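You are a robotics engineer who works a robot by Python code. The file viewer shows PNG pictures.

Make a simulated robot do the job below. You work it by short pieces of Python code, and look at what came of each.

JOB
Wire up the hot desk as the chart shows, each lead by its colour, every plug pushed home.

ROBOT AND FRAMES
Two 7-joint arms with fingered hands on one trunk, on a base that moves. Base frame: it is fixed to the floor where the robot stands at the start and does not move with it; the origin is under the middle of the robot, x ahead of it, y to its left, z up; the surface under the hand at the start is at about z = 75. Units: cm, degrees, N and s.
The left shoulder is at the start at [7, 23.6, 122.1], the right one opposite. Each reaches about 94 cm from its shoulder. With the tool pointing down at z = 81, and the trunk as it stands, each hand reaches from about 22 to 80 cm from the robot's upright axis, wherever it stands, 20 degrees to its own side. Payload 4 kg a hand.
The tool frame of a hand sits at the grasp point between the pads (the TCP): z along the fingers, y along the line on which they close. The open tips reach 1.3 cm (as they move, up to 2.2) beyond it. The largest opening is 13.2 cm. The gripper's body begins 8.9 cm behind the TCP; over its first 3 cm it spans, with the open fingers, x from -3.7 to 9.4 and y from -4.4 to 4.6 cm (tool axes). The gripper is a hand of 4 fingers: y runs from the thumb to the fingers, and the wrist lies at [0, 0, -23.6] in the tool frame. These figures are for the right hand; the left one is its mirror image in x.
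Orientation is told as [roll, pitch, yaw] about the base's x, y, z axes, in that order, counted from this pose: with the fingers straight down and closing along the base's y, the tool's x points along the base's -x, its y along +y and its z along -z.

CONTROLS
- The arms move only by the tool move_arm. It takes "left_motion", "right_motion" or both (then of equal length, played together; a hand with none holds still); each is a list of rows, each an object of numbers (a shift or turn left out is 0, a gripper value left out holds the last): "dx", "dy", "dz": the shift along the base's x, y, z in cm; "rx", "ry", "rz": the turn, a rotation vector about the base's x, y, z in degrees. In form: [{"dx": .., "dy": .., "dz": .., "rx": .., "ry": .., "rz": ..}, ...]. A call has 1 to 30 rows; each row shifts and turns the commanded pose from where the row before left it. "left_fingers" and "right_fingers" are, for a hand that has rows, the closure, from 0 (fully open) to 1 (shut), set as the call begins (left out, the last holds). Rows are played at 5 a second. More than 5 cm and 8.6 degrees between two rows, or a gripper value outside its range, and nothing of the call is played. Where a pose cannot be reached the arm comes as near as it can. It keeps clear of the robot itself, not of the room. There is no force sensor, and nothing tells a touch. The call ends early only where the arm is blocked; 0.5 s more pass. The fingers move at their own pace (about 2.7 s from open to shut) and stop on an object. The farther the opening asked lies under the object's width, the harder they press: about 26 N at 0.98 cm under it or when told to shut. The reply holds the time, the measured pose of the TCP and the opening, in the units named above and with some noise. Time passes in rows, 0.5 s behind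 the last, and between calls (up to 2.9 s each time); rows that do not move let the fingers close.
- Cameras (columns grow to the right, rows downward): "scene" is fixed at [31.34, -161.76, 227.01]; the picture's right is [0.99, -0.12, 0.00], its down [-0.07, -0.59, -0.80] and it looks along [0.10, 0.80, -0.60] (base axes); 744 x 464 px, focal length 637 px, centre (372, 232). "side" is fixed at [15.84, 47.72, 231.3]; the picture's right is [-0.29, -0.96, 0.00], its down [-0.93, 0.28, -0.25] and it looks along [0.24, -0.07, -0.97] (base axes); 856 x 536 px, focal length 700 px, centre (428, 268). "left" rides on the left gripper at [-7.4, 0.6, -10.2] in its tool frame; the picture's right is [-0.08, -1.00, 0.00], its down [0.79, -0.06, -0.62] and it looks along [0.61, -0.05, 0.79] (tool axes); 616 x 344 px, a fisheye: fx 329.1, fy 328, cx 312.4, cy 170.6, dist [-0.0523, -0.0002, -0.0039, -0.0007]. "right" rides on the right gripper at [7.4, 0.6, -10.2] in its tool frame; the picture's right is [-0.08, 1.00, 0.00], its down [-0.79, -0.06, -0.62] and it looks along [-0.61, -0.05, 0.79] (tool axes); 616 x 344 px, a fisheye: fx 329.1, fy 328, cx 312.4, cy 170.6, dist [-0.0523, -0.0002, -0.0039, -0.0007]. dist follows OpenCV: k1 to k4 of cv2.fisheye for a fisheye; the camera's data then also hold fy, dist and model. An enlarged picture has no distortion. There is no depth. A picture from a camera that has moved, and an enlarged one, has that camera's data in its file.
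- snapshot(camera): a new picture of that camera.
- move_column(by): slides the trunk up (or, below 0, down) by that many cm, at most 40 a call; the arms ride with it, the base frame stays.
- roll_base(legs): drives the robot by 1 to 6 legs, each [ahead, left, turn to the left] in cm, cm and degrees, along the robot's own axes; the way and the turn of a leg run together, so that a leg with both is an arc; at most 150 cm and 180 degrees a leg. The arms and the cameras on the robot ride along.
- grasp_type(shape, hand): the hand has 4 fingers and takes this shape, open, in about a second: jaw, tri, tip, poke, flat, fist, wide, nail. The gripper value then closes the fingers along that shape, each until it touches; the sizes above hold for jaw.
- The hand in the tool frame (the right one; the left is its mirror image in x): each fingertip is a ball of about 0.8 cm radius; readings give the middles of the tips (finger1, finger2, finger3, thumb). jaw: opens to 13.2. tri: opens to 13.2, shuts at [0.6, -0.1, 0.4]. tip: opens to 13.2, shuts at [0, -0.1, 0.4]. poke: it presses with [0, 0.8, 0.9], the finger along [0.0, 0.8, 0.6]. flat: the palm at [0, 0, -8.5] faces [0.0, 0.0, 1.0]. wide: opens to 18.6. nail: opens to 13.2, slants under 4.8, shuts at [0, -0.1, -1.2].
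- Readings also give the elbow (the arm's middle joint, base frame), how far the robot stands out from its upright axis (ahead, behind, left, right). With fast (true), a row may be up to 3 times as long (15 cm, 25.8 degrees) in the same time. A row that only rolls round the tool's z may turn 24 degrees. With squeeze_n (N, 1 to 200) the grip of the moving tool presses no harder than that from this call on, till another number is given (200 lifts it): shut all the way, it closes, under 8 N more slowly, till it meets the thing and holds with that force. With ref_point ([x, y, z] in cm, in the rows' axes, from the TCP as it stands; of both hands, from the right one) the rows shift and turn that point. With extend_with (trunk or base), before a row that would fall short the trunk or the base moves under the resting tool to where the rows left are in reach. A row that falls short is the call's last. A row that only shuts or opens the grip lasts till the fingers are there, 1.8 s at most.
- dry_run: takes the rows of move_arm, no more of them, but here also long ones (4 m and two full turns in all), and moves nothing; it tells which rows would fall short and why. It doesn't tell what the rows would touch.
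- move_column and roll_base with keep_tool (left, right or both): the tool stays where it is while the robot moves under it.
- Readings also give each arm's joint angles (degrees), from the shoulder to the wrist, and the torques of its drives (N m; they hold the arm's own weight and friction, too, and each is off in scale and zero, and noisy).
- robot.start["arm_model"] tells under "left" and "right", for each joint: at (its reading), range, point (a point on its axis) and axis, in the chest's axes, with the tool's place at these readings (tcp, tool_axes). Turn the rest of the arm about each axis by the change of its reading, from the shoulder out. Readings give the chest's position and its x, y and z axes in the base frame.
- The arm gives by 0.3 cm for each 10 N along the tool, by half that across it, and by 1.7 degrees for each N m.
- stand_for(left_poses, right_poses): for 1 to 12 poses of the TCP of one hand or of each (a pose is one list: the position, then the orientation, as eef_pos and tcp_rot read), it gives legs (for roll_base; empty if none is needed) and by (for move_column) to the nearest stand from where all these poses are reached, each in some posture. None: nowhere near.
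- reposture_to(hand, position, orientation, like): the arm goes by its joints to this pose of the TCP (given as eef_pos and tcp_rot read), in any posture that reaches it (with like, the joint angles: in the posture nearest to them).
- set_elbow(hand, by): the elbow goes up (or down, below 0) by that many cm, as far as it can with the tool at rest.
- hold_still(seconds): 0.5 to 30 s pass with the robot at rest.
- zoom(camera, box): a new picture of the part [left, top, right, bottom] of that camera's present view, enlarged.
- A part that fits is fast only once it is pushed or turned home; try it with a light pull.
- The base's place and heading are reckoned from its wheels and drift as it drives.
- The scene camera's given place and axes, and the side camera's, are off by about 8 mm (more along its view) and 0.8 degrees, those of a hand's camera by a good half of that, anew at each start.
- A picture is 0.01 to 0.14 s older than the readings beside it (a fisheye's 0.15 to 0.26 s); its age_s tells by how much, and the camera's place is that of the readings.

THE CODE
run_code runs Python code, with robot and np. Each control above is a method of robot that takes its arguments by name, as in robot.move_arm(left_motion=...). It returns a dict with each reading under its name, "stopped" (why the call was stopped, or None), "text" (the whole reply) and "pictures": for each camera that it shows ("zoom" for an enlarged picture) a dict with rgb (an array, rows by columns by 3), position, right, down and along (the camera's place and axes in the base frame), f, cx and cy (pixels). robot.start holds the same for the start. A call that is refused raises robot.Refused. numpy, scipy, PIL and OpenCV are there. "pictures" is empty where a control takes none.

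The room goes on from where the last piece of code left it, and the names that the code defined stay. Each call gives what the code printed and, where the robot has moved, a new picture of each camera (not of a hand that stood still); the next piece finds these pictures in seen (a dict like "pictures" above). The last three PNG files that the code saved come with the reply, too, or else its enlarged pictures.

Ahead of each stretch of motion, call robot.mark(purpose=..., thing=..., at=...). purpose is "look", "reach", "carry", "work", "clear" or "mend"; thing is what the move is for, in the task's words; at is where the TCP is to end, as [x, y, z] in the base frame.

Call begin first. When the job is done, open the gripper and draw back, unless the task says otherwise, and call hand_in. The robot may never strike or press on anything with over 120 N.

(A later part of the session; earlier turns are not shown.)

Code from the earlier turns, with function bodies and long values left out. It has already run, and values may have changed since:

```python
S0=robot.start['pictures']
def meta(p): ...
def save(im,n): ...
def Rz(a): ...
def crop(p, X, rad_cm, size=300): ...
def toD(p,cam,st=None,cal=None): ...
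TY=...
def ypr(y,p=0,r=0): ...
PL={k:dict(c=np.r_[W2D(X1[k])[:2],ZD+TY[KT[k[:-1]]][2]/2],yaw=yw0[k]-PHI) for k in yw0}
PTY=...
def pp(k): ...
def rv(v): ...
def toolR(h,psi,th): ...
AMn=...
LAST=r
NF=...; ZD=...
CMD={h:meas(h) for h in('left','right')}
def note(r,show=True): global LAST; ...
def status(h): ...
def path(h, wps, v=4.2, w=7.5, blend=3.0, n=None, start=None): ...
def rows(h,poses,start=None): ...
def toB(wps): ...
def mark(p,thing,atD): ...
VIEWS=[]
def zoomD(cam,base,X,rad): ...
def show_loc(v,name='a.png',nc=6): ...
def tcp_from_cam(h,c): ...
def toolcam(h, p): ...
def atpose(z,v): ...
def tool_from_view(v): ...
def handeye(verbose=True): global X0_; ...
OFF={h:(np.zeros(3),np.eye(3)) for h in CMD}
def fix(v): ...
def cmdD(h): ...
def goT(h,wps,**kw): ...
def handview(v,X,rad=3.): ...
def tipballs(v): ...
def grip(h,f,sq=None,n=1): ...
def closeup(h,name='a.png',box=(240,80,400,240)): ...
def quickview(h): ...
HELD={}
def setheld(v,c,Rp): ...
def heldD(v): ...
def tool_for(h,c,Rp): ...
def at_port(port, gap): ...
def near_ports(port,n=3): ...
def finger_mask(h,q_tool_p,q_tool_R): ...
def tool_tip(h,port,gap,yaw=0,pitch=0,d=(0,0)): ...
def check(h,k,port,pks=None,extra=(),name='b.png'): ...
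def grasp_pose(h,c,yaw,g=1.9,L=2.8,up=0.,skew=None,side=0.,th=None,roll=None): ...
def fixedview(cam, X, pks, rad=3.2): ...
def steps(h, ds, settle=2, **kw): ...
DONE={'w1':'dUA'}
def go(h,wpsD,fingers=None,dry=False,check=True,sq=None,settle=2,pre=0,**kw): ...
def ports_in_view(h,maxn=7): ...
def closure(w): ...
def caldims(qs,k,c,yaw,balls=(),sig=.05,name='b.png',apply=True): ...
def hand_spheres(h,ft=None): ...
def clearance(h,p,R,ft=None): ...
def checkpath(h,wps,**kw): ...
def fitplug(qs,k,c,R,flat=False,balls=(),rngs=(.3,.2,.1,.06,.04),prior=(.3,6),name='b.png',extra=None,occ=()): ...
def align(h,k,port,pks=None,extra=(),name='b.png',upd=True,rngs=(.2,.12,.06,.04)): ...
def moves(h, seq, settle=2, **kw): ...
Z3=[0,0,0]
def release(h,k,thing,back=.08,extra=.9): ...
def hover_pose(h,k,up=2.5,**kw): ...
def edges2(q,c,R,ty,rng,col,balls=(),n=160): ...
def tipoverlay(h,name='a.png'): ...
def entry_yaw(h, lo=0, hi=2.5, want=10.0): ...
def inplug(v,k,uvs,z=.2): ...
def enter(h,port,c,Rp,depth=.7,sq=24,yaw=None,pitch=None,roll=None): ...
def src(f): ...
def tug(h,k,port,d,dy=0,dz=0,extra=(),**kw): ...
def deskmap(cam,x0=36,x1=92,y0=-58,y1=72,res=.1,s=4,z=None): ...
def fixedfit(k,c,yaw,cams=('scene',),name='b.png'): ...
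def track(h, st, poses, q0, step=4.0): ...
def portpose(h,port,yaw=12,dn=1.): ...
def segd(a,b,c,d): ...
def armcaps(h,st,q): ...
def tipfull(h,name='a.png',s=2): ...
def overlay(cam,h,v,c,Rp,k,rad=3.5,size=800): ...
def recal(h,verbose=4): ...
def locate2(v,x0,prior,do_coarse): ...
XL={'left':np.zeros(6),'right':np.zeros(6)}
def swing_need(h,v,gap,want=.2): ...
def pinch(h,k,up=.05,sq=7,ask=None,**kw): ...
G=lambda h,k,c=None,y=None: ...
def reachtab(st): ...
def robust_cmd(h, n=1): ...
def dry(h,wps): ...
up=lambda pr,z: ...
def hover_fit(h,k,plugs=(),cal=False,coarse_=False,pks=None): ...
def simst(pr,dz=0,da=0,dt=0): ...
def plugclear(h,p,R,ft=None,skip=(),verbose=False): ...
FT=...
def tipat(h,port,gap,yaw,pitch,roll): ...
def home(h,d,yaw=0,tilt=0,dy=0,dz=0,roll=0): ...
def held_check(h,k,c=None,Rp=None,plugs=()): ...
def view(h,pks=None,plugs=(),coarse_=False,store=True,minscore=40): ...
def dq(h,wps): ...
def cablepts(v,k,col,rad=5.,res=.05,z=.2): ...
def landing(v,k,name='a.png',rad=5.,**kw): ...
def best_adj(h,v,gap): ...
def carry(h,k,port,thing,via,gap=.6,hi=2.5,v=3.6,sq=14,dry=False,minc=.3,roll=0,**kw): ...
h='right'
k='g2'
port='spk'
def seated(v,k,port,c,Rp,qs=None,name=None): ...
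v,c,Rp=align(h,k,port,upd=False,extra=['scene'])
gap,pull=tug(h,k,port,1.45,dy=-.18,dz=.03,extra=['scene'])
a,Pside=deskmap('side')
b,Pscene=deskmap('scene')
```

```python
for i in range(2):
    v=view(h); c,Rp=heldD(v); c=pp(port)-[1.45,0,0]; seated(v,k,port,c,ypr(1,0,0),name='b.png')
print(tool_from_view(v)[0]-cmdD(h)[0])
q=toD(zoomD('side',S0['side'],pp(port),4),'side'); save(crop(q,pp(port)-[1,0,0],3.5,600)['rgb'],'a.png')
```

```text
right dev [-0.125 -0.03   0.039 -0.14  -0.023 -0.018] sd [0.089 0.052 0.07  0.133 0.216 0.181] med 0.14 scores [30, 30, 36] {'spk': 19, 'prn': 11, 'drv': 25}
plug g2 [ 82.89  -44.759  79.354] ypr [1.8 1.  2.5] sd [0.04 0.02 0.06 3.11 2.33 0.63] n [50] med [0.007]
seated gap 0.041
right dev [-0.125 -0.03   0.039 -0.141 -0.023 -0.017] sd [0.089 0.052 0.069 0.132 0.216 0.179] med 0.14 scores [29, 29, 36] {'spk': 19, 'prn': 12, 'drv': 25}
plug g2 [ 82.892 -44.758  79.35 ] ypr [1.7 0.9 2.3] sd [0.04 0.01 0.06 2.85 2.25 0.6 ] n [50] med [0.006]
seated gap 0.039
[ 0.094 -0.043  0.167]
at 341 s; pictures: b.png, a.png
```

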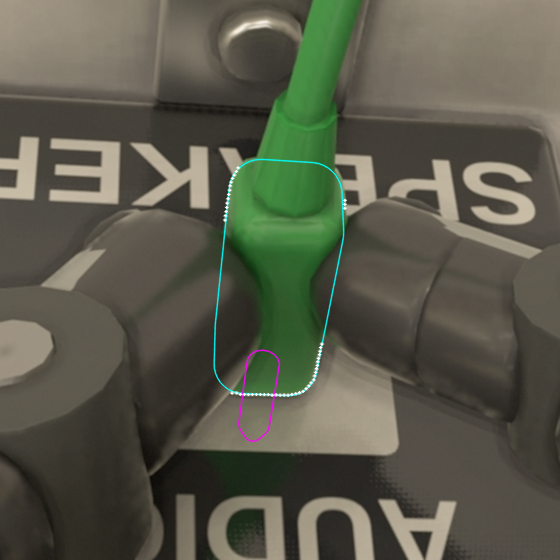

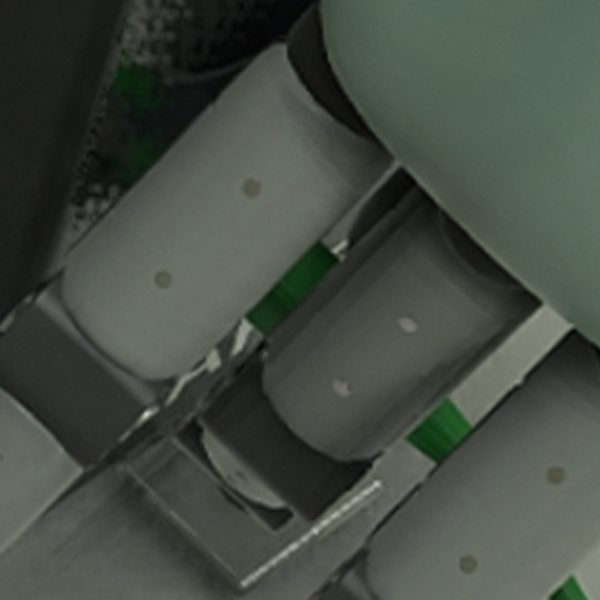

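```python
DONE['g2']='spk'; release(h,'g2','green lead',extra=.8)
p,R=cmdD(h); pD=np.array([60.,-42,91.]); RD=toolR(h,-10,10); mark('clear','green lead',pD)
wp=[(p+[-1.3,0,2.6],R),(p+[-6,.5,7],R),(pD,RD)]
if checkpath(h,wp,blend=1.8)>.1: r=goT(h,wp,blend=1.8)
h='left'; k='g1'; XL[h]=np.zeros(6); fixedfit('g1',[46.9,21.7],97,cams=('scene',),name='c.png')
for th,sk in((7,13),(5,15),(5,13)):
    GK=dict(g=2.1,skew=sk,th=th,roll=1); pG,RG=hover_pose(h,k,**GK)
    R_=Rz(-11)@rv([-8,0,0])@toolR(h,0,th); p_=pp('dAUD')+[-1,-.3,.8]
    for nm,wp in(('direct',[(pG+[1,1.5,1.5],RG),(pG,RG)]),):
        ps=path(h,toB([(a-OFF[h][0],OFF[h][1].T@b) for a,b in wp]),blend=1.8); ps2=ps+[(ps[-1][0]-[0,0,2.7],ps[-1][1])]+toB([(pG+[1,0,2],RG),(np.array([62.,12,84]),toolR(h,35,th)),(np.array([76.,-1,82]),R_),(p_,R_)])
        print(th,sk,nm,robot.dry_run(left_motion=rows(h,ps2))['text'].split('\n')[0][:160])
```

```text
opened to 1.78
clearance [ 1.3  2.7  5.4  8.6 12.3 15.2 18.1 20.  20.9]
right t 345.1 D [ 59.83  -41.814  91.453] meas-cmd(D) [-0.154 -0.064  0.231] [ 0.04 -0.09 -0.09] w 1.74 q [26.8, 102.6, -80.3, 124.5, -28.8, -21.3, 26.8] chest z 139.67
   elbow [ 40. -52. 144.]
plug g1 [46.834 21.682 75.689] ypr [97.7  0.  -0. ] sd [0.01 0.03 0.   0.05 0.05 0.87] n [131] med [0.016]
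7 13 direct left hand would fall short: row 9 (row 9: joint 5, 7 at its end (1 is at the shoulder); short by 1.0 cm and 0.0 degrees; another posture of the arm reaches the 
5 15 direct every row is in reach
5 13 direct every row is in reach
at 345 s; pictures: scene, right, side, c.png
```

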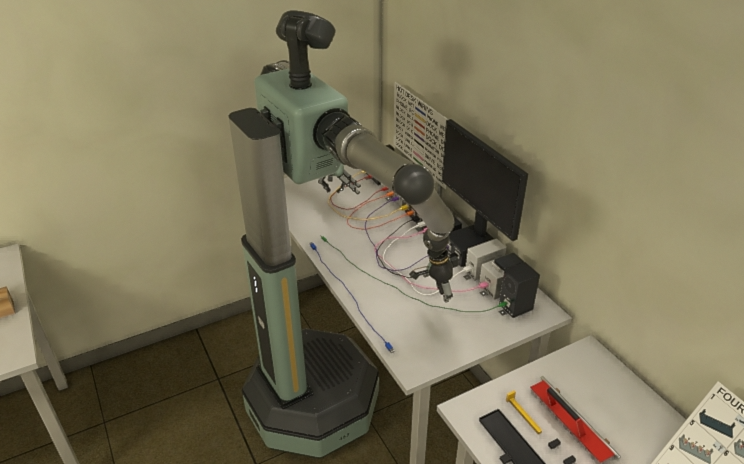

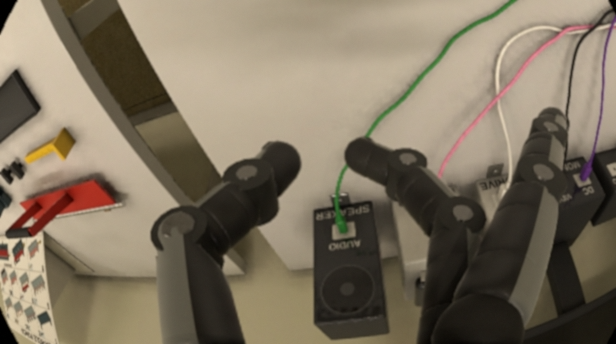

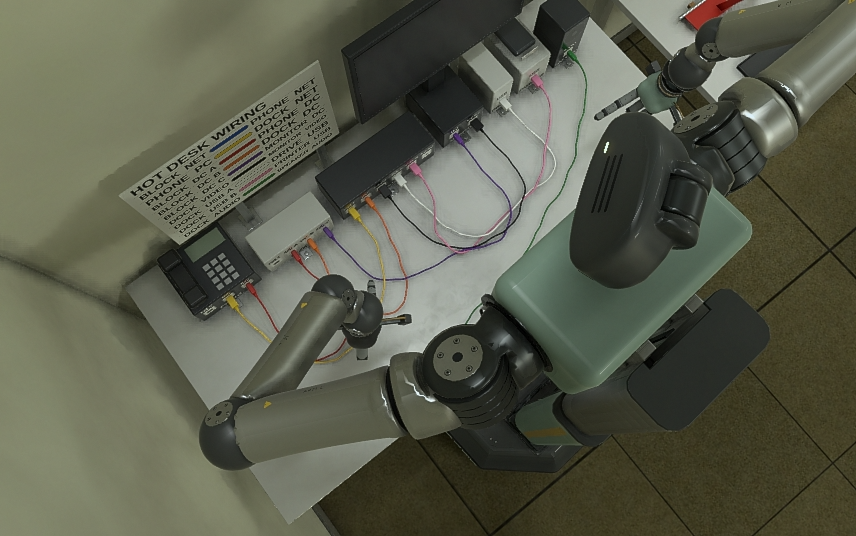

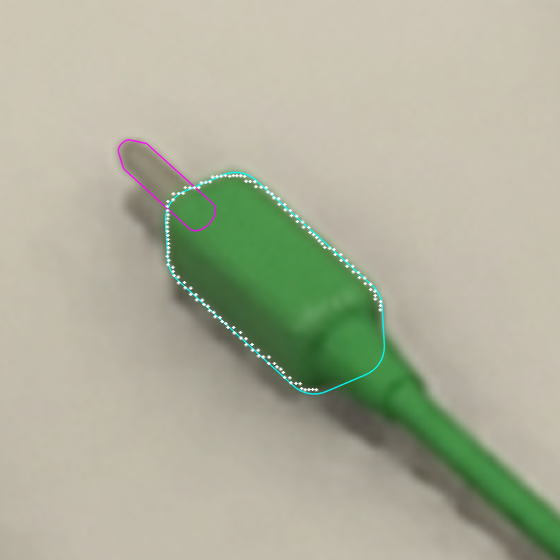

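```python
from PIL import Image
s=robot.snapshot(camera='side'); Image.fromarray(s['pictures']['side']['rgb']).save('a.png')
s=robot.snapshot(camera='scene'); Image.fromarray(s['pictures']['scene']['rgb']).save('b.png')
im,P=deskmap('side'); Image.fromarray(im).save('c.png') if isinstance(im,np.ndarray) else im.save('c.png')
```

```text
at 345 s; pictures: a.png, b.png, c.png
```

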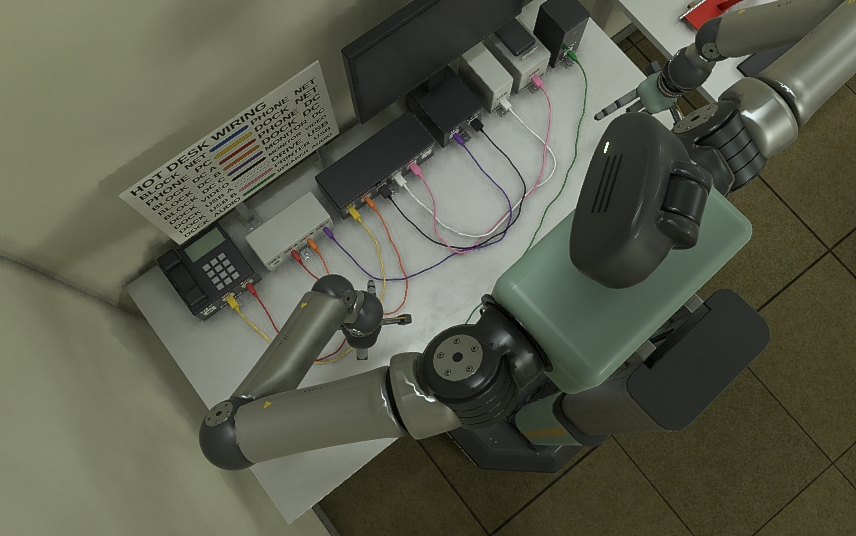

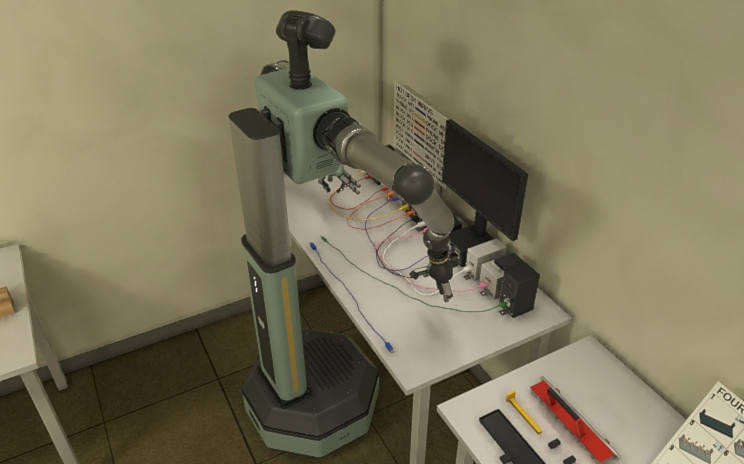

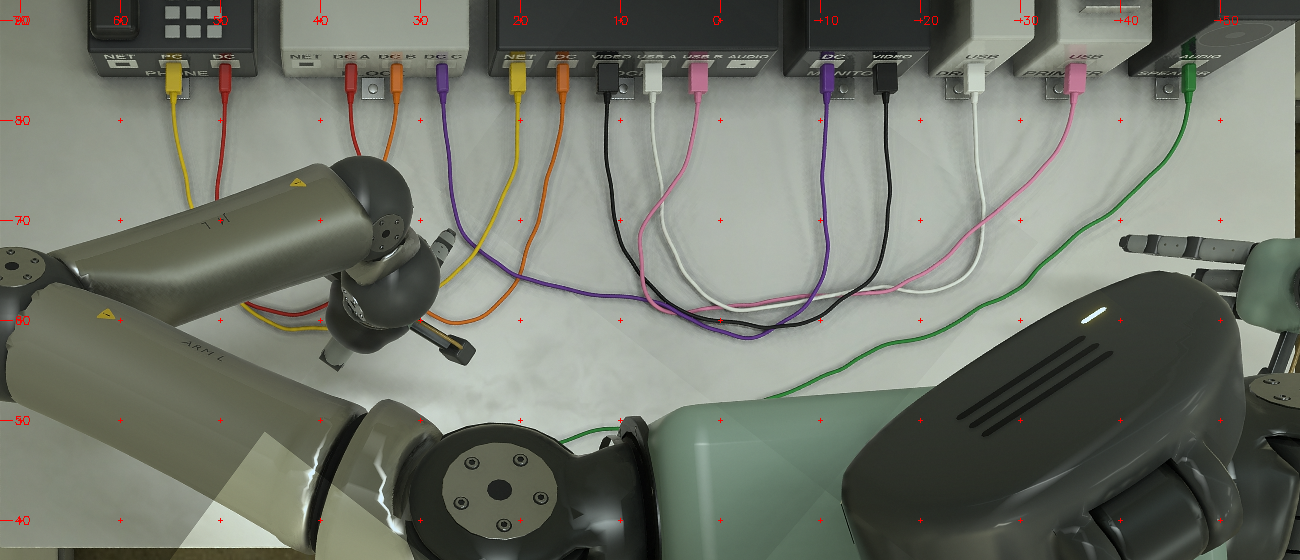

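```python
print(h,k,GK,cmdD(h)[0],LAST['left_grip_width'])
```

```text
left g1 {'g': 2.1, 'skew': 13, 'th': 5, 'roll': 1} [58. 36. 87.] 2.22
at 345 s; pictures: none, as the robot has not moved
```

```python
h='left';k='g1'
pG,RG=hover_pose(h,k,**GK)
wp=[(pG+[1,1.5,1.5],RG),(pG,RG)]
print(pG, dq(h,wp))
pG0,RG0=grasp_pose(h,PL[k]['c'],PL[k]['yaw'],up=.05,**GK)
print(dq(h,wp+[(pG0,RG0)]))
mark('reach','green lead, free plug',pG0)
r=goT(h,wp,blend=1.8,fingers=closure(1.08+1.1))
if r is not None:
    v=hover_fit(h,k,pks=[]); landing(v,k,**GK)
```

```text
[47.016 20.941 78.971] every row is in reach
every row is in reach
left t 347.3 D [47.326 21.037 79.213] meas-cmd(D) [0.214 0.307 0.182] [-0.03  0.08 -0.01] w 2.22 q [42.5, 30.4, -109.2, 116.6, -75.0, -57.6, 169.2] chest z 139.92
   elbow [ 55.  45. 116.]
hand - cmd [ 0.533 -0.28   0.15 ]
plug g1 [47.053 21.517 75.689] ypr [97.7  0.  -0. ] sd [0.   0.01 0.   0.05 0.05 0.23] n [132] med [0.002]
moved by [ 0.219 -0.165 -0.   ] -0.0
[-1.13 -1.94  0.28]
[-0.26  1.86  0.44]
at 347 s; pictures: scene, left, side, b.png, a.png
```

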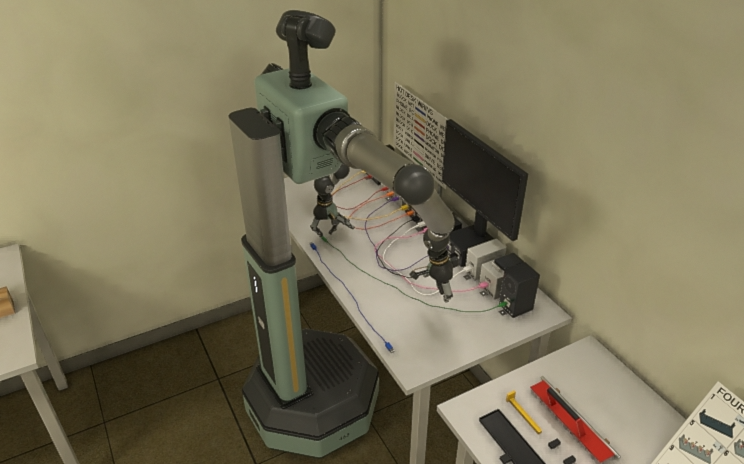

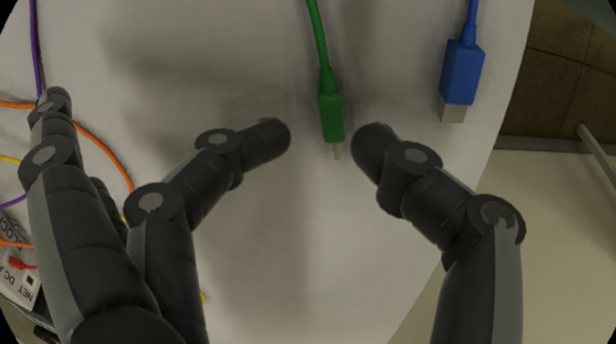

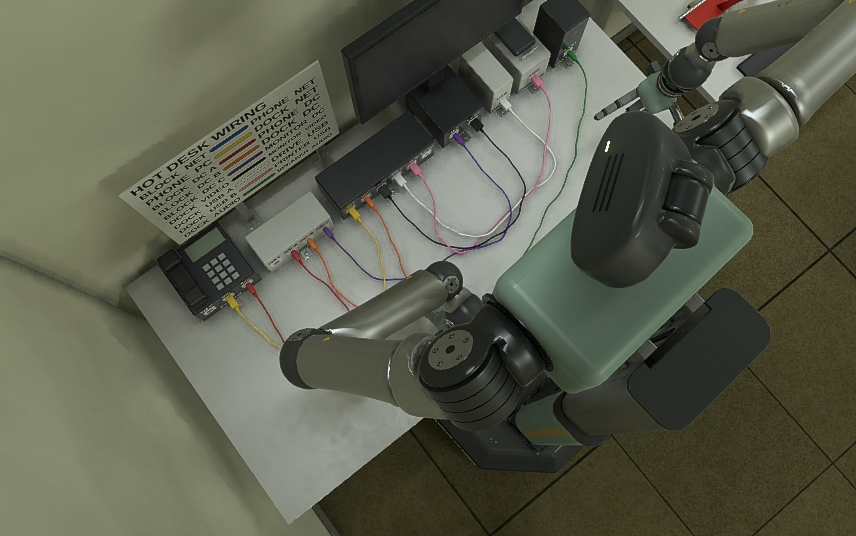

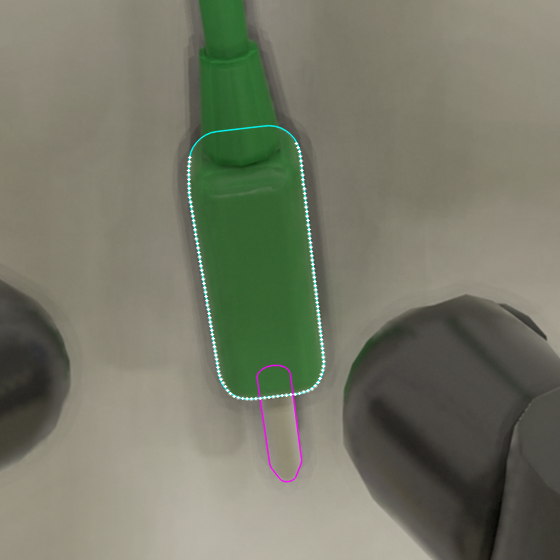

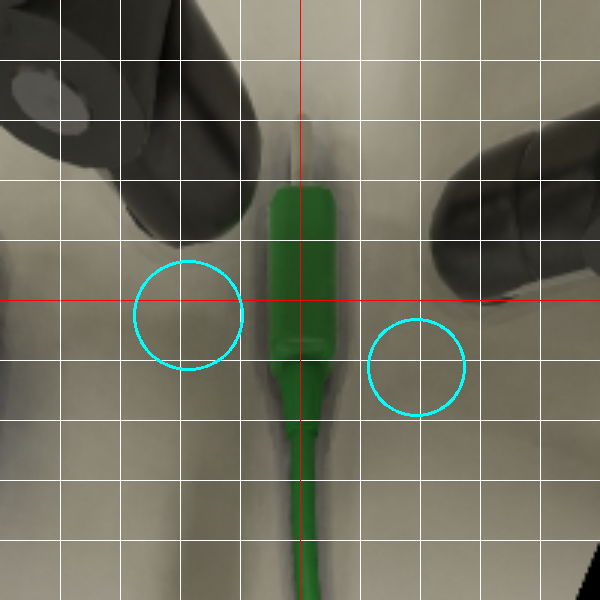

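```python
v=hover_fit(h,k,pks=[]); status(h); landing(v,k,**GK); print(OFF[h][0])
```

```text
hand - cmd [0. 0. 0.]
plug g1 [47.052 21.519 75.689] ypr [97.7  0.  -0. ] sd [0.   0.01 0.   0.05 0.05 0.23] n [132] med [0.001]
moved by [-0.001  0.002  0.   ] -0.0
left t 347.3 D [47.326 21.037 79.213] meas-cmd(D) [0.214 0.307 0.182] [-0.03  0.08 -0.01] w 2.22 q [42.5, 30.4, -109.2, 116.6, -75.0, -57.6, 169.2] chest z 139.92
[-1.13 -1.94  0.28]
[-0.26  1.86  0.44]
[ 0.437 -0.07   0.09 ]
at 347 s; pictures: b.png, a.png
```

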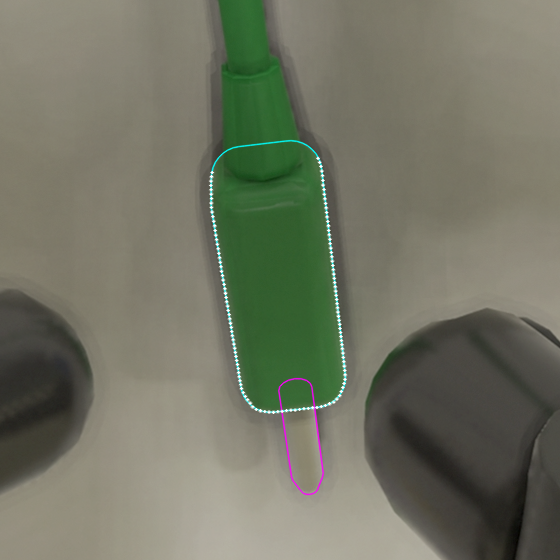

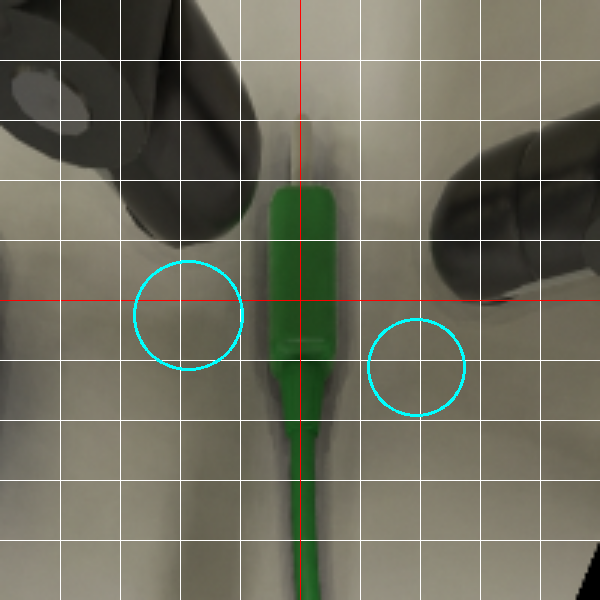

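```python
for i in range(3):
    s=robot.snapshot(camera='left'); print([ (kk,s[kk]) for kk in s if kk.startswith('left_') and ('pos' in kk or 'rot' in kk or 'joint' in kk)], s.get('clock'))
print(CMD[h][0], AMn[h]['rg'].T)
```

```text
[] None
[] None
[] None
[36.166 36.015 78.789] [[ -66.  -23. -147.    2.  -84. -115. -172.]
 [ 170.  147.  147.  144.   84.  115.  172.]]
at 347 s; pictures: none, as the robot has not moved
```

```python
print(LAST['left_eef_pos'],CMD[h][0]); print(LAST['text'])
q=meta(v['base']); print(q['position'])
r=robot.dry_run(left_motion=rows(h,toB([(pG0-OFF[h][0],OFF[h][1].T@RG0)]))); print(r['text'])
```

```text
[36.25, 36.38, 78.97] [36.166 36.015 78.789]
clock: 347.3
left_eef_pos: [36.25, 36.38, 78.97]
left_tcp_rot: [0.6, 5.2, -73.2]
left_grip_width: 2.22
left_shape: tip
left_fingertips: [[-2.33, 10.33, -1.15], [0.01, 1.89, 0.54], [2.37, 10.01, -1.06], [0.02, -2.01, 0.31]]
left_joint angles: [42.5, 30.4, -109.2, 116.6, -75.0, -57.6, 169.2]
left_joint torques: [13.33, 1.22, 4.72, 3.91, -0.1, -0.07, -0.01]
left_elbow: [34.12, 61.89, 116.04]
right_eef_pos: [71.3, -17.29, 91.2]
right_tcp_rot: [-0.2, -9.9, 11.5]
right_grip_width: 1.74
right_shape: tip
right_fingertips: [[2.29, 10.14, -1.09], [0.03, 1.79, 0.62], [-2.37, 10.14, -1.14], [-0.01, -1.99, 0.28]]
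right_joint angles: [26.8, 102.4, -80.3, 124.3, -28.7, -21.3, 26.7]
right_joint torques: [2.46, 15.16, 4.41, 0.79, 0.31, -0.09, -0.13]
right_elbow: [57.06, -34.2, 143.94]
left joints allow a turn about the tool's z of: [360.0, -10.0]
trunk travel left (down, up): [-87.8, 6.2]
robot x, y, heading: [25.96, 15.42, 26.2]
stands out: [35.3, 28.8, 45.7, 65.0]
chest position: [26.54, 15.43, 139.92]
chest axes: [[0.8973, 0.4415, -0.0016], [-0.4415, 0.8973, 0.0013], [0.002, -0.0004, 1.0]]
[39.32 28.41 88.41]
every row is in reach
left fingertips at the last pose, as now bent (base frame): [[46.1, 37.1, 77.4], [37.4, 37.0, 75.7], [44.5, 41.4, 77.6], [33.7, 35.8, 75.9]]
at 347 s; pictures: scene, side
```

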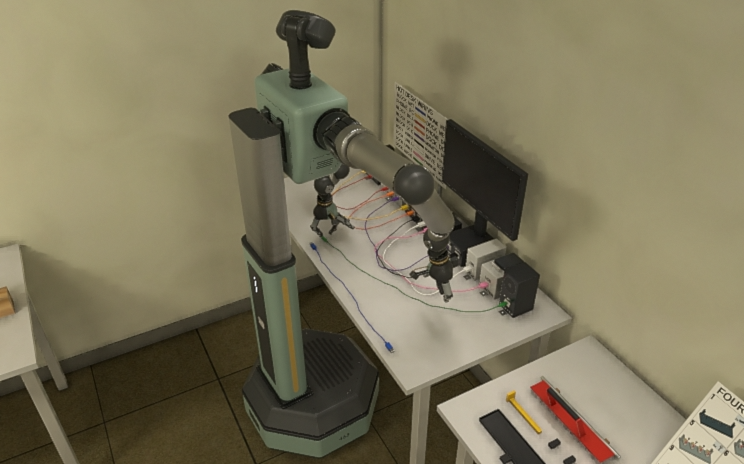

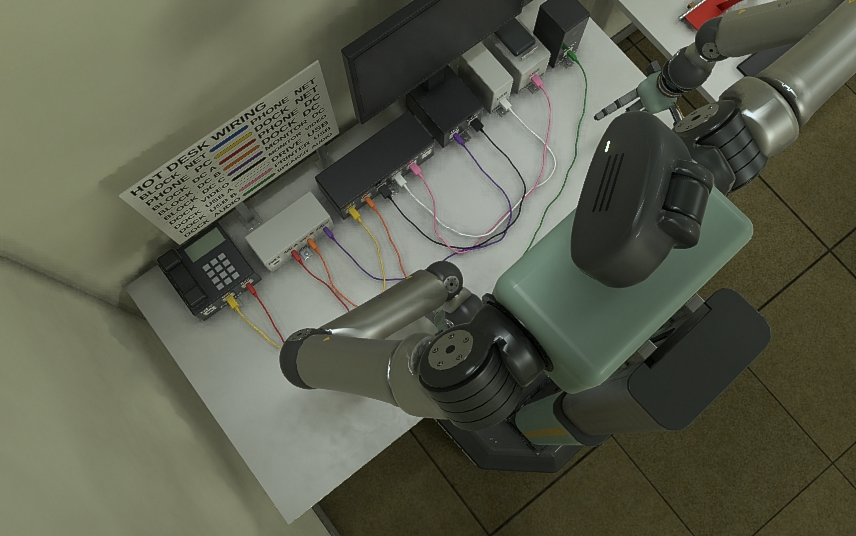

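```python
pG0,RG0=grasp_pose(h,PL[k]['c'],PL[k]['yaw'],up=.05,**GK); p,R=cmdD(h)
r=goT(h,[(np.r_[pG0[:2],(p[2]+pG0[2])/2],RG0),(pG0,RG0)],n=4,blend=.5,settle=0)
v=view(h,pks=[]); p,R=tool_from_view(v); print('hand-target',p-pG0,'tips over desk',[float((p+R@np.array(t))[2]-ZD).__round__(2) for t in LAST[h+'_fingertips']])
```

```text
left t 348.4 D [46.823 21.069 76.693] meas-cmd(D) [0.026 0.222 0.261] [ 0.19  0.22 -0.01] w 2.27 q [41.6, 31.6, -112.1, 112.7, -63.1, -58.2, 158.3] chest z 140.01
   elbow [ 54.  46. 116.]
hand-target [-0.196  0.283  0.01 ] tips over desk [2.48, 0.88, 2.8, 1.05]
at 348 s; pictures: scene, left, side
```

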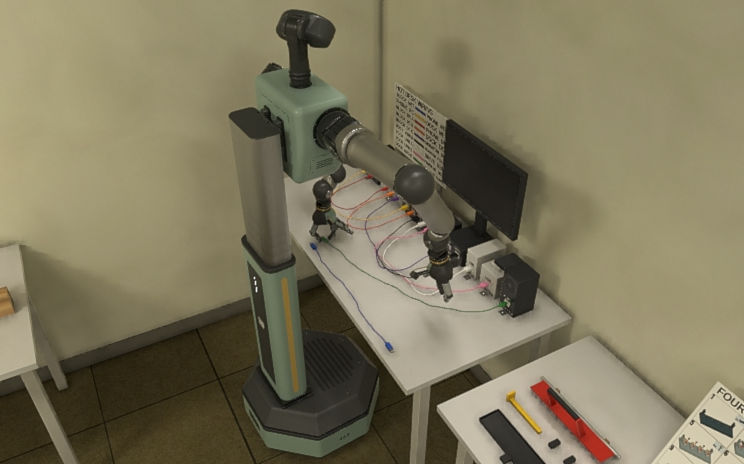

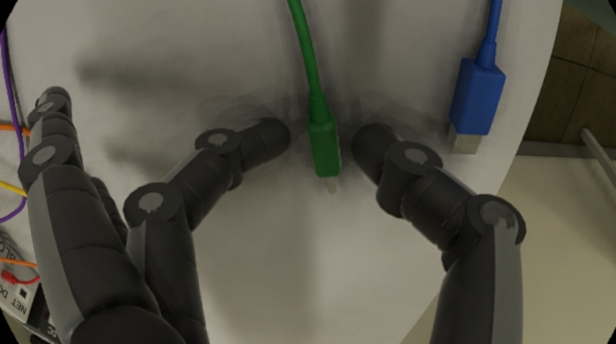

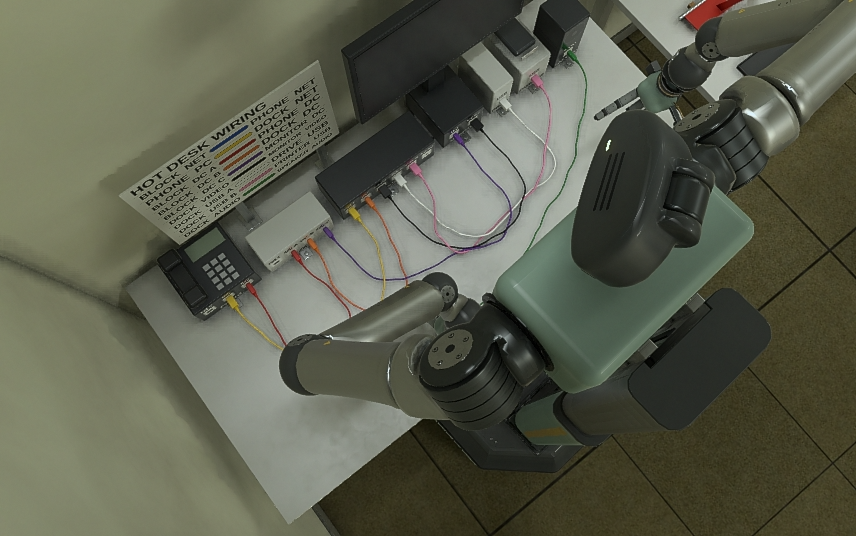

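```python
r=moves(h,[([.1,-.08,.03],Z3),([.1,-.08,.02],Z3)],settle=1,left_fingers=closure(1.6))
v=view(h,pks=[]); p,R=tool_from_view(v); print('hand-target',p-pG0,'tips over desk',[float((p+R@np.array(t))[2]-ZD).__round__(2) for t in LAST[h+'_fingertips']])
```

```text
left t 349.5 D [47.097 20.948 76.603] meas-cmd(D) [0.101 0.261 0.121] [0.08 0.03 0.07] w 1.53 q [41.7, 31.4, -111.8, 112.4, -63.2, -57.9, 158.3] chest z 140.0
[[-2.34, 9.02, -0.16], [0.05, 1.17, 0.43], [2.24, 8.88, -0.09], [-0.04, -1.48, 0.24]] [12.63, 1.57, 4.87, 3.35, -0.03, -0.12, 0.07]
hand-target [-0.037  0.083  0.045] tips over desk [1.51, 1.02, 1.84, 1.16]
at 349 s; pictures: scene, left, side
```

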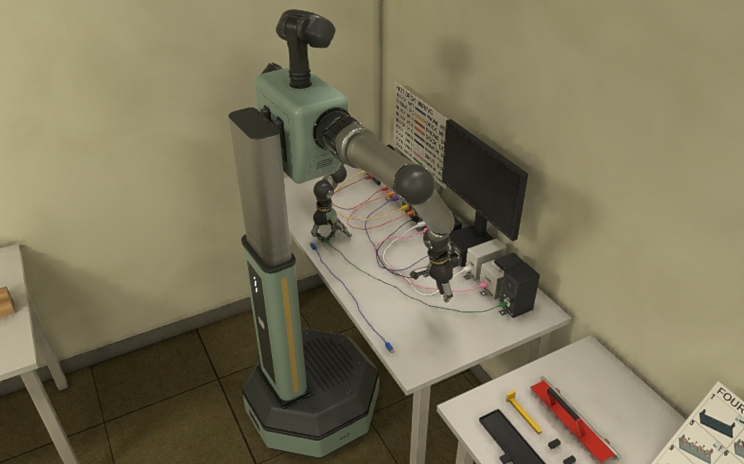

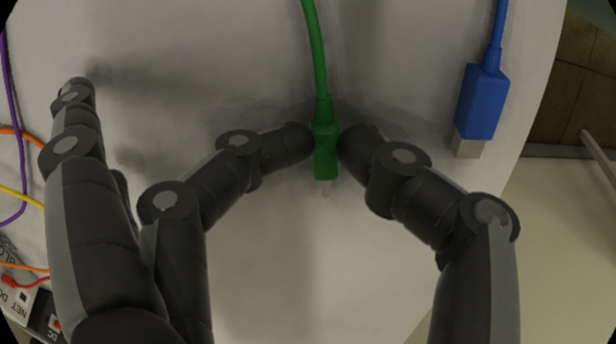

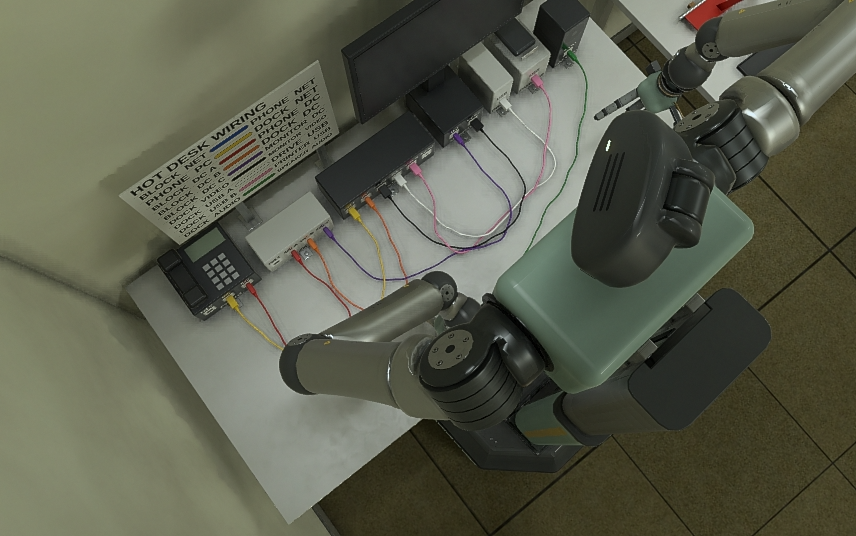

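```python
r=moves(h,[([0,-.04,-.11],Z3)],settle=0,left_fingers=closure(1.3),squeeze_n=7)
r=grip(h,closure(.5),7,n=1); note(robot.hold_still(seconds=0.5)); print(LAST[h+'_fingertips'],LAST[h+'_grip_width'])
v,c,Rp=held_check(h,k)
```

```text
left t 350.2 D [47.042 20.916 76.593] meas-cmd(D) [0.045 0.269 0.221] [0.09 0.13 0.08] w 1.35 q [41.6, 31.3, -111.7, 112.3, -63.4, -57.8, 158.4] chest z 140.01
[[-2.32, 9.11, -0.34], [-0.03, 1.09, 0.47], [2.24, 8.88, -0.09], [-0.09, -1.32, 0.13]] [12.58, 0.94, 4.96, 3.16, 0.67, -0.1, 0.11]
left t 350.9 D [47.075 20.946 76.603] meas-cmd(D) [0.079 0.299 0.231] [ 0.2   0.32 -0.  ] w 1.41 q [41.6, 31.3, -111.7, 112.3, -63.5, -57.8, 158.4] chest z 140.0
[[-2.31, 8.72, -0.09], [-0.03, 1.17, 0.38], [2.36, 9.02, -0.21], [-0.09, -1.32, 0.13]] [13.25, 1.45, 5.12, 2.8, 0.78, -0.18, 0.08]
[[-2.26, 7.93, 0.29], [-0.03, 1.17, 0.38], [2.3, 8.41, 0.15], [-0.09, -1.32, 0.13]] 1.41
hand - cmd [-0.357  0.139  0.03 ] tips over desk [0.97, 0.98, 1.5, 1.2]
plug g1 [46.98  21.378 75.699] ypr [90.   0.1  0.7] sd [0.01 0.07 0.07 2.22 2.68 0.55] n [76] med [0.003]
in tool [ 0.58  -0.166  0.844] rel ypr [ 5.2 -0.   1.5]
tips in plug [array([-0.77, -1.26,  0.44]), array([-0.61,  1.23,  0.44])]
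at 351 s; pictures: scene, side, b.png
```

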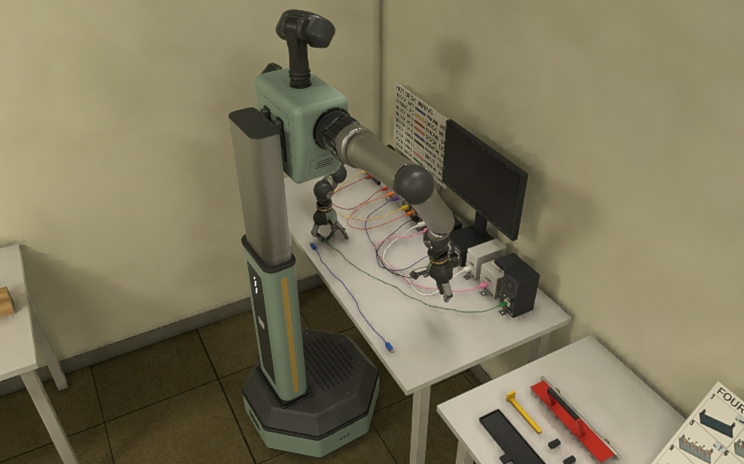

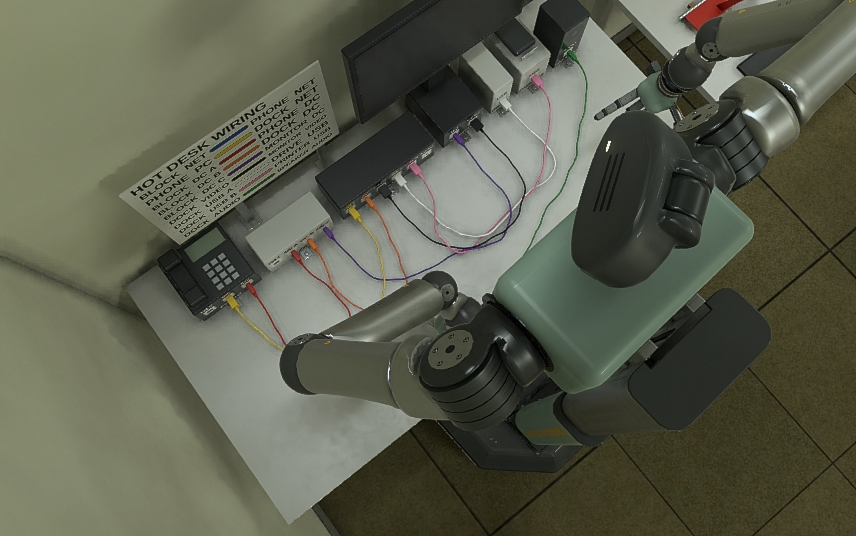

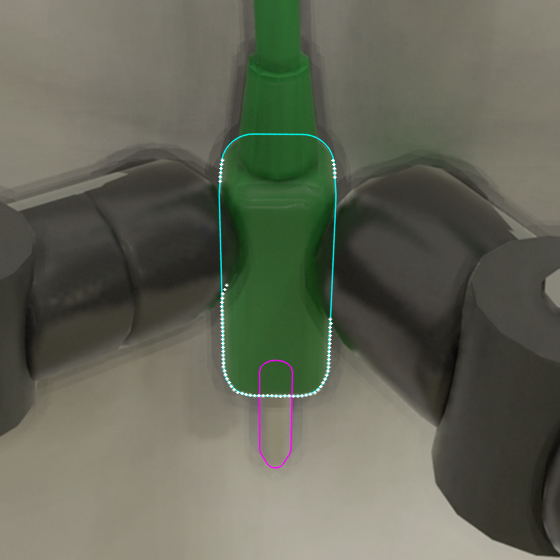

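```python
print(HELD['right'][0],HELD['left'][0],TY['AUD'] if 'AUD' in TY else TY, FT[h])
port='dAUD'
for ro in (-3,-5,-7):
    for gap in (.6,-1.4):
        p,R=tipat(h,port,gap,-2.2,0,ro); print(ro,gap,p.round(2),'clear',round(clearance(h,p,R,FT[h]),2),'plugs',plugclear(h,p,R,ft=FT[h],verbose=True))
via=[(47.2,21.2,78.5,90),(53,18,83,70),(62,12,84,35),(72,2,82.5,5),(77.6,-1.25,80.2,-2)]
carry(h,k,port,'green lead, to DOCK AUDIO',via,roll=-5,pre=3,dry=True)
```

```text
[-0.261 -0.188  0.937] [ 0.58  -0.166  0.844] [2.768, 1.08, 1.095, 0.305, 1.4, 0.35, 0.35] [[-2.3, 7.8, 0.38], [0, 1.2, 0.45], [2.3, 7.8, 0.38], [0, -1.6, 0.2]]
{'mDC': (-0.26, 25), 'dUB': (0.79, 17)}
-3 0.6 [80.25 -1.16 80.13] clear 1.79 plugs -0.26
{'mDC': (-0.39, 25), 'dUB': (0.4, 17)}
-3 -1.4 [82.25 -1.16 80.13] clear -0.21 plugs -0.39
{'mDC': (-0.03, 25), 'dUB': (0.71, 17)}
-5 0.6 [80.25 -1.13 80.13] clear 1.79 plugs -0.03
{'mDC': (-0.1, 25), 'dUB': (0.29, 17)}
-5 -1.4 [82.25 -1.13 80.13] clear -0.21 plugs -0.1
{'mDC': (0.24, 25), 'dUB': (0.62, 17)}
-7 0.6 [80.25 -1.1  80.13] clear 1.78 plugs 0.24
{'mDC': (0.19, 25), 'dUB': (0.18, 17)}
-7 -1.4 [82.25 -1.1  80.13] clear -0.22 plugs 0.18
plug clearance [11.33 10.95  8.87  5.92  2.95  0.83 -0.01]
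clearance [27.6 27.2 25.3 23.4 21.8 20.3 19.1 17.9 16.9 15.8 14.3 12.8 11.5 10.   7.7  5.1  2.9  1.9]
NOT MOVED
at 351 s; pictures: none, as the robot has not moved
```

```python
via=[(47.2,21.2,78.5,89),(53,18,83,68),(62,12,84,35),(72,2,82.5,5),(77.6,-1.25,80.4,-2)]
r=carry(h,k,port,'green lead, to DOCK AUDIO',via,roll=-6.5,pre=3,gap=.8,dry=True)
```

```text
plug clearance [11.4  11.02  9.04  6.15  3.25  1.14  0.29]
clearance [27.6 27.3 25.5 23.7 22.1 20.7 19.3 18.1 16.9 15.8 14.3 12.9 11.5 10.1  7.8  5.3  3.   2.1]
23 every row is in reach
left fingertips at the last pose, as now bent (base frame): [[74.2, 20.0, 80.4], [74.7, 27.1, 79.7], [78.7, 20.7, 81.1], [74.1, 29.5, 79.4]]
at 351 s; pictures: scene, side
```

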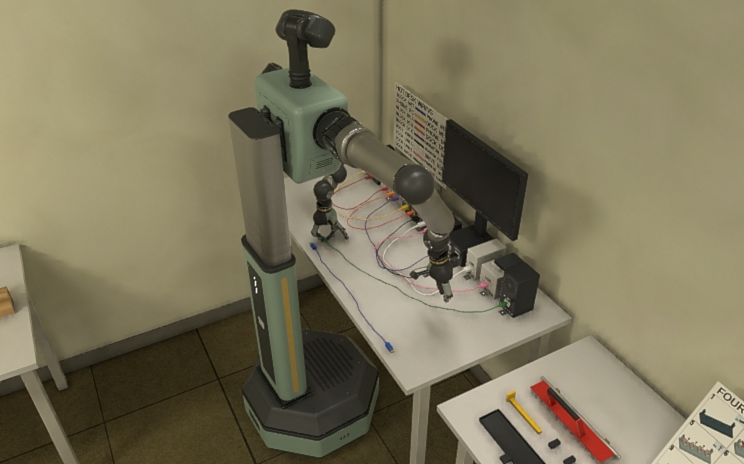

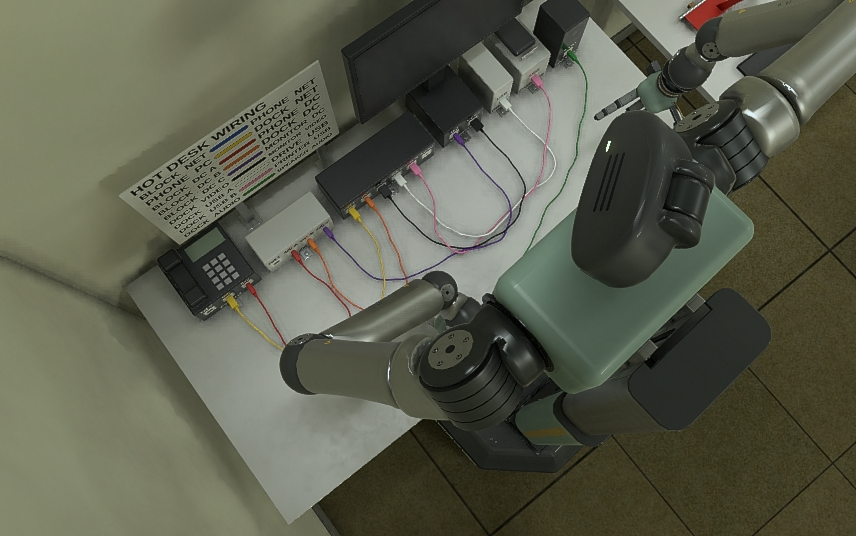

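```python
OFF[h]=(np.array([.05,.12,-.06]),OFF[h][1])
r=carry(h,k,port,'green lead, to DOCK AUDIO',via,roll=-6.5,pre=3,gap=.8)
v,c,Rp=align(h,k,port); VIEWS.append(v); plugclear(h,*tool_from_view(v),verbose=True)
```

```text
plug clearance [11.41 11.02  9.06  6.17  3.25  1.15  0.29]
clearance [27.8 27.3 25.5 23.8 22.2 20.7 19.3 18.1 17.  15.8 14.3 12.9 11.5 10.1  7.8  5.3  3.   2.1]
left t 356.1 D [80.027 -1.013 80.293] meas-cmd(D) [0.023 0.197 0.107] [0.05 0.1  0.3 ] w 1.22 q [68.0, -5.2, -115.9, 60.8, -49.0, -8.4, 56.1] chest z 139.94
   elbow [ 67.  26. 126.]
left dev [-0.013  0.103  0.005  0.096 -0.006  0.027] sd [0.036 0.032 0.04  0.061 0.191 0.061] med 0.14 scores [67, 66] {'dAUD': 42, 'dUB': 11, 'dUA': 8, 'dVID': 21, 'mVID': 9, 'drv': 18}
hand - cmd [-0.07   0.049  0.038]
plug g1 [80.62  -1.061 79.385] ypr [-4.3  3.6 -8.8] sd [0.09 0.02 0.13 3.24 4.39 0.72] n [65] med [0.004]
in tool [ 0.557 -0.174  0.82 ] rel ypr [ 3.5  3.6 -0.4]
TIP - PORT [-0.908 -0.027 -0.12 ]  front-face gap 2.301  hand clearance 2.27
tips in plug [array([-0.61, -1.05,  0.44]), array([-0.55,  1.26,  0.25])] [0.64, -0.05]
{'mDC': (1.17, 6), 'dUB': (0.89, 17)}
at 356 s; pictures: scene, left, side, b.png
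```

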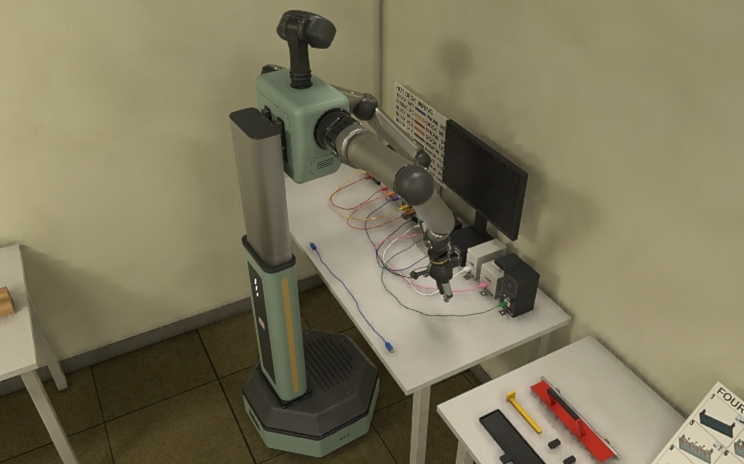

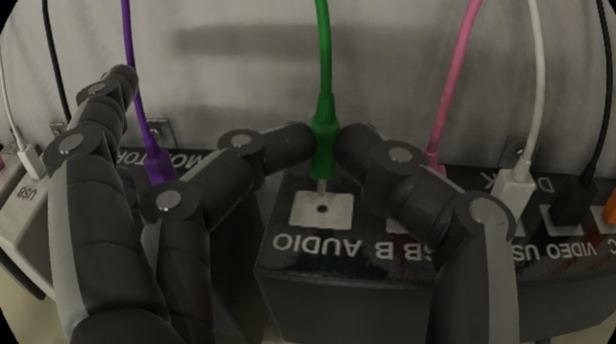

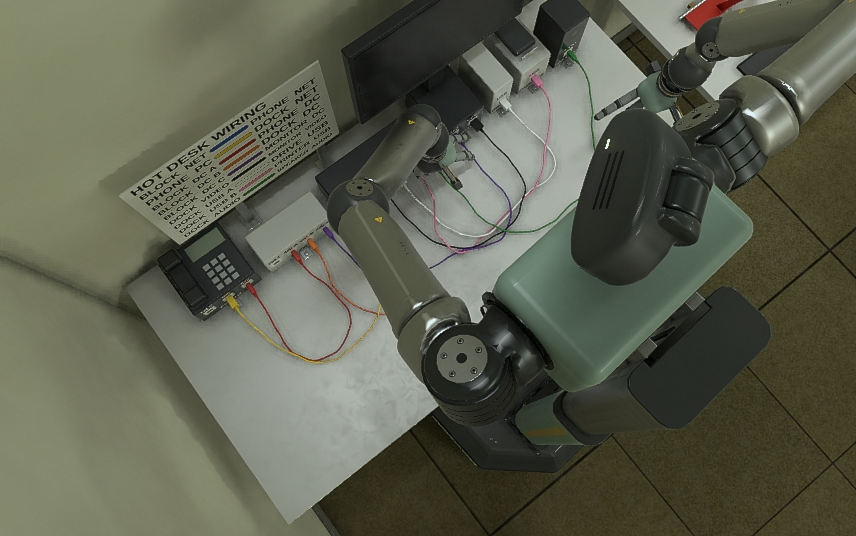

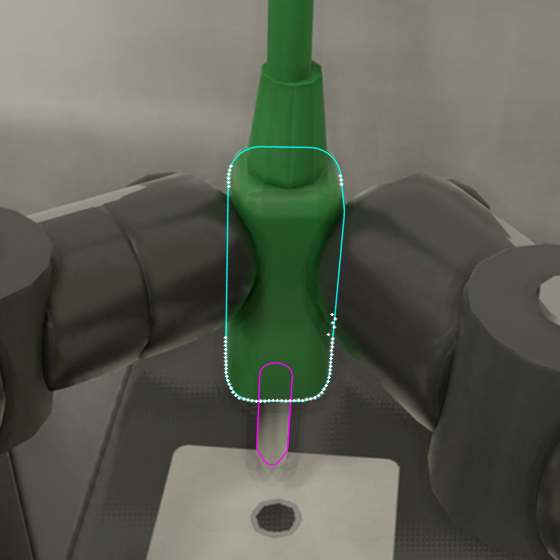

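```python
z=robot.zoom(camera='left',box=[292,165,352,225]); im=z['pictures']['zoom']['rgb']; print(im.shape)
Image.fromarray(np.clip((im.astype(float)-40)*1.8,0,255).astype(np.uint8)).resize((720,720),Image.LANCZOS).save('a.png')
```

```text
(616, 616, 3)
at 356 s; pictures: a.png
```

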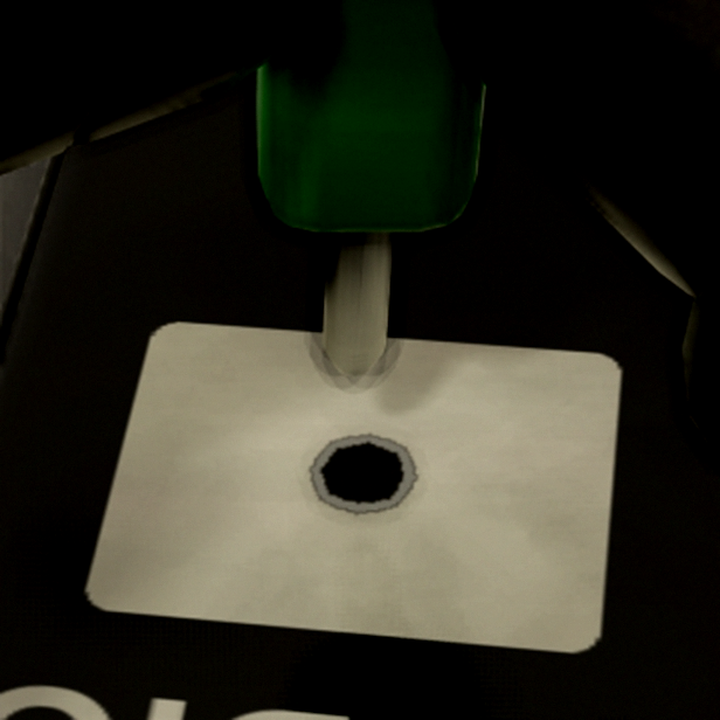

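```python
q=handview(v,c); B=tipballs(v)
def ex(cc,RR):
    m=np.mean([RR.T@(b-cc) for b,_ in B],0); return np.r_[(m[0]+.66)/.06,(m[2]-.42)/.06, np.degrees(np.arcsin(-RR[2,0]))/3.]*2
c2,Rp2=fitplug([q],k,c,Rp,balls=B,rngs=(.1,.06,.04),extra=ex,prior=(.15,4))
print('tip-port',c2+Rp2[:,0]*2.8-pp(port),[(Rp2.T@(b-c2)).round(2) for b,_ in B])
```

```text
plug g1 [80.68  -1.069 79.316] ypr [ -4.5   2.7 -10.6] sd [0.05 0.01 0.03 2.19 1.96 0.46] n [63] med [0.003]
tip-port [-0.846 -0.042 -0.147] [array([-0.66, -1.08,  0.48]), array([-0.62,  1.24,  0.37])]
at 356 s; pictures: b.png
```

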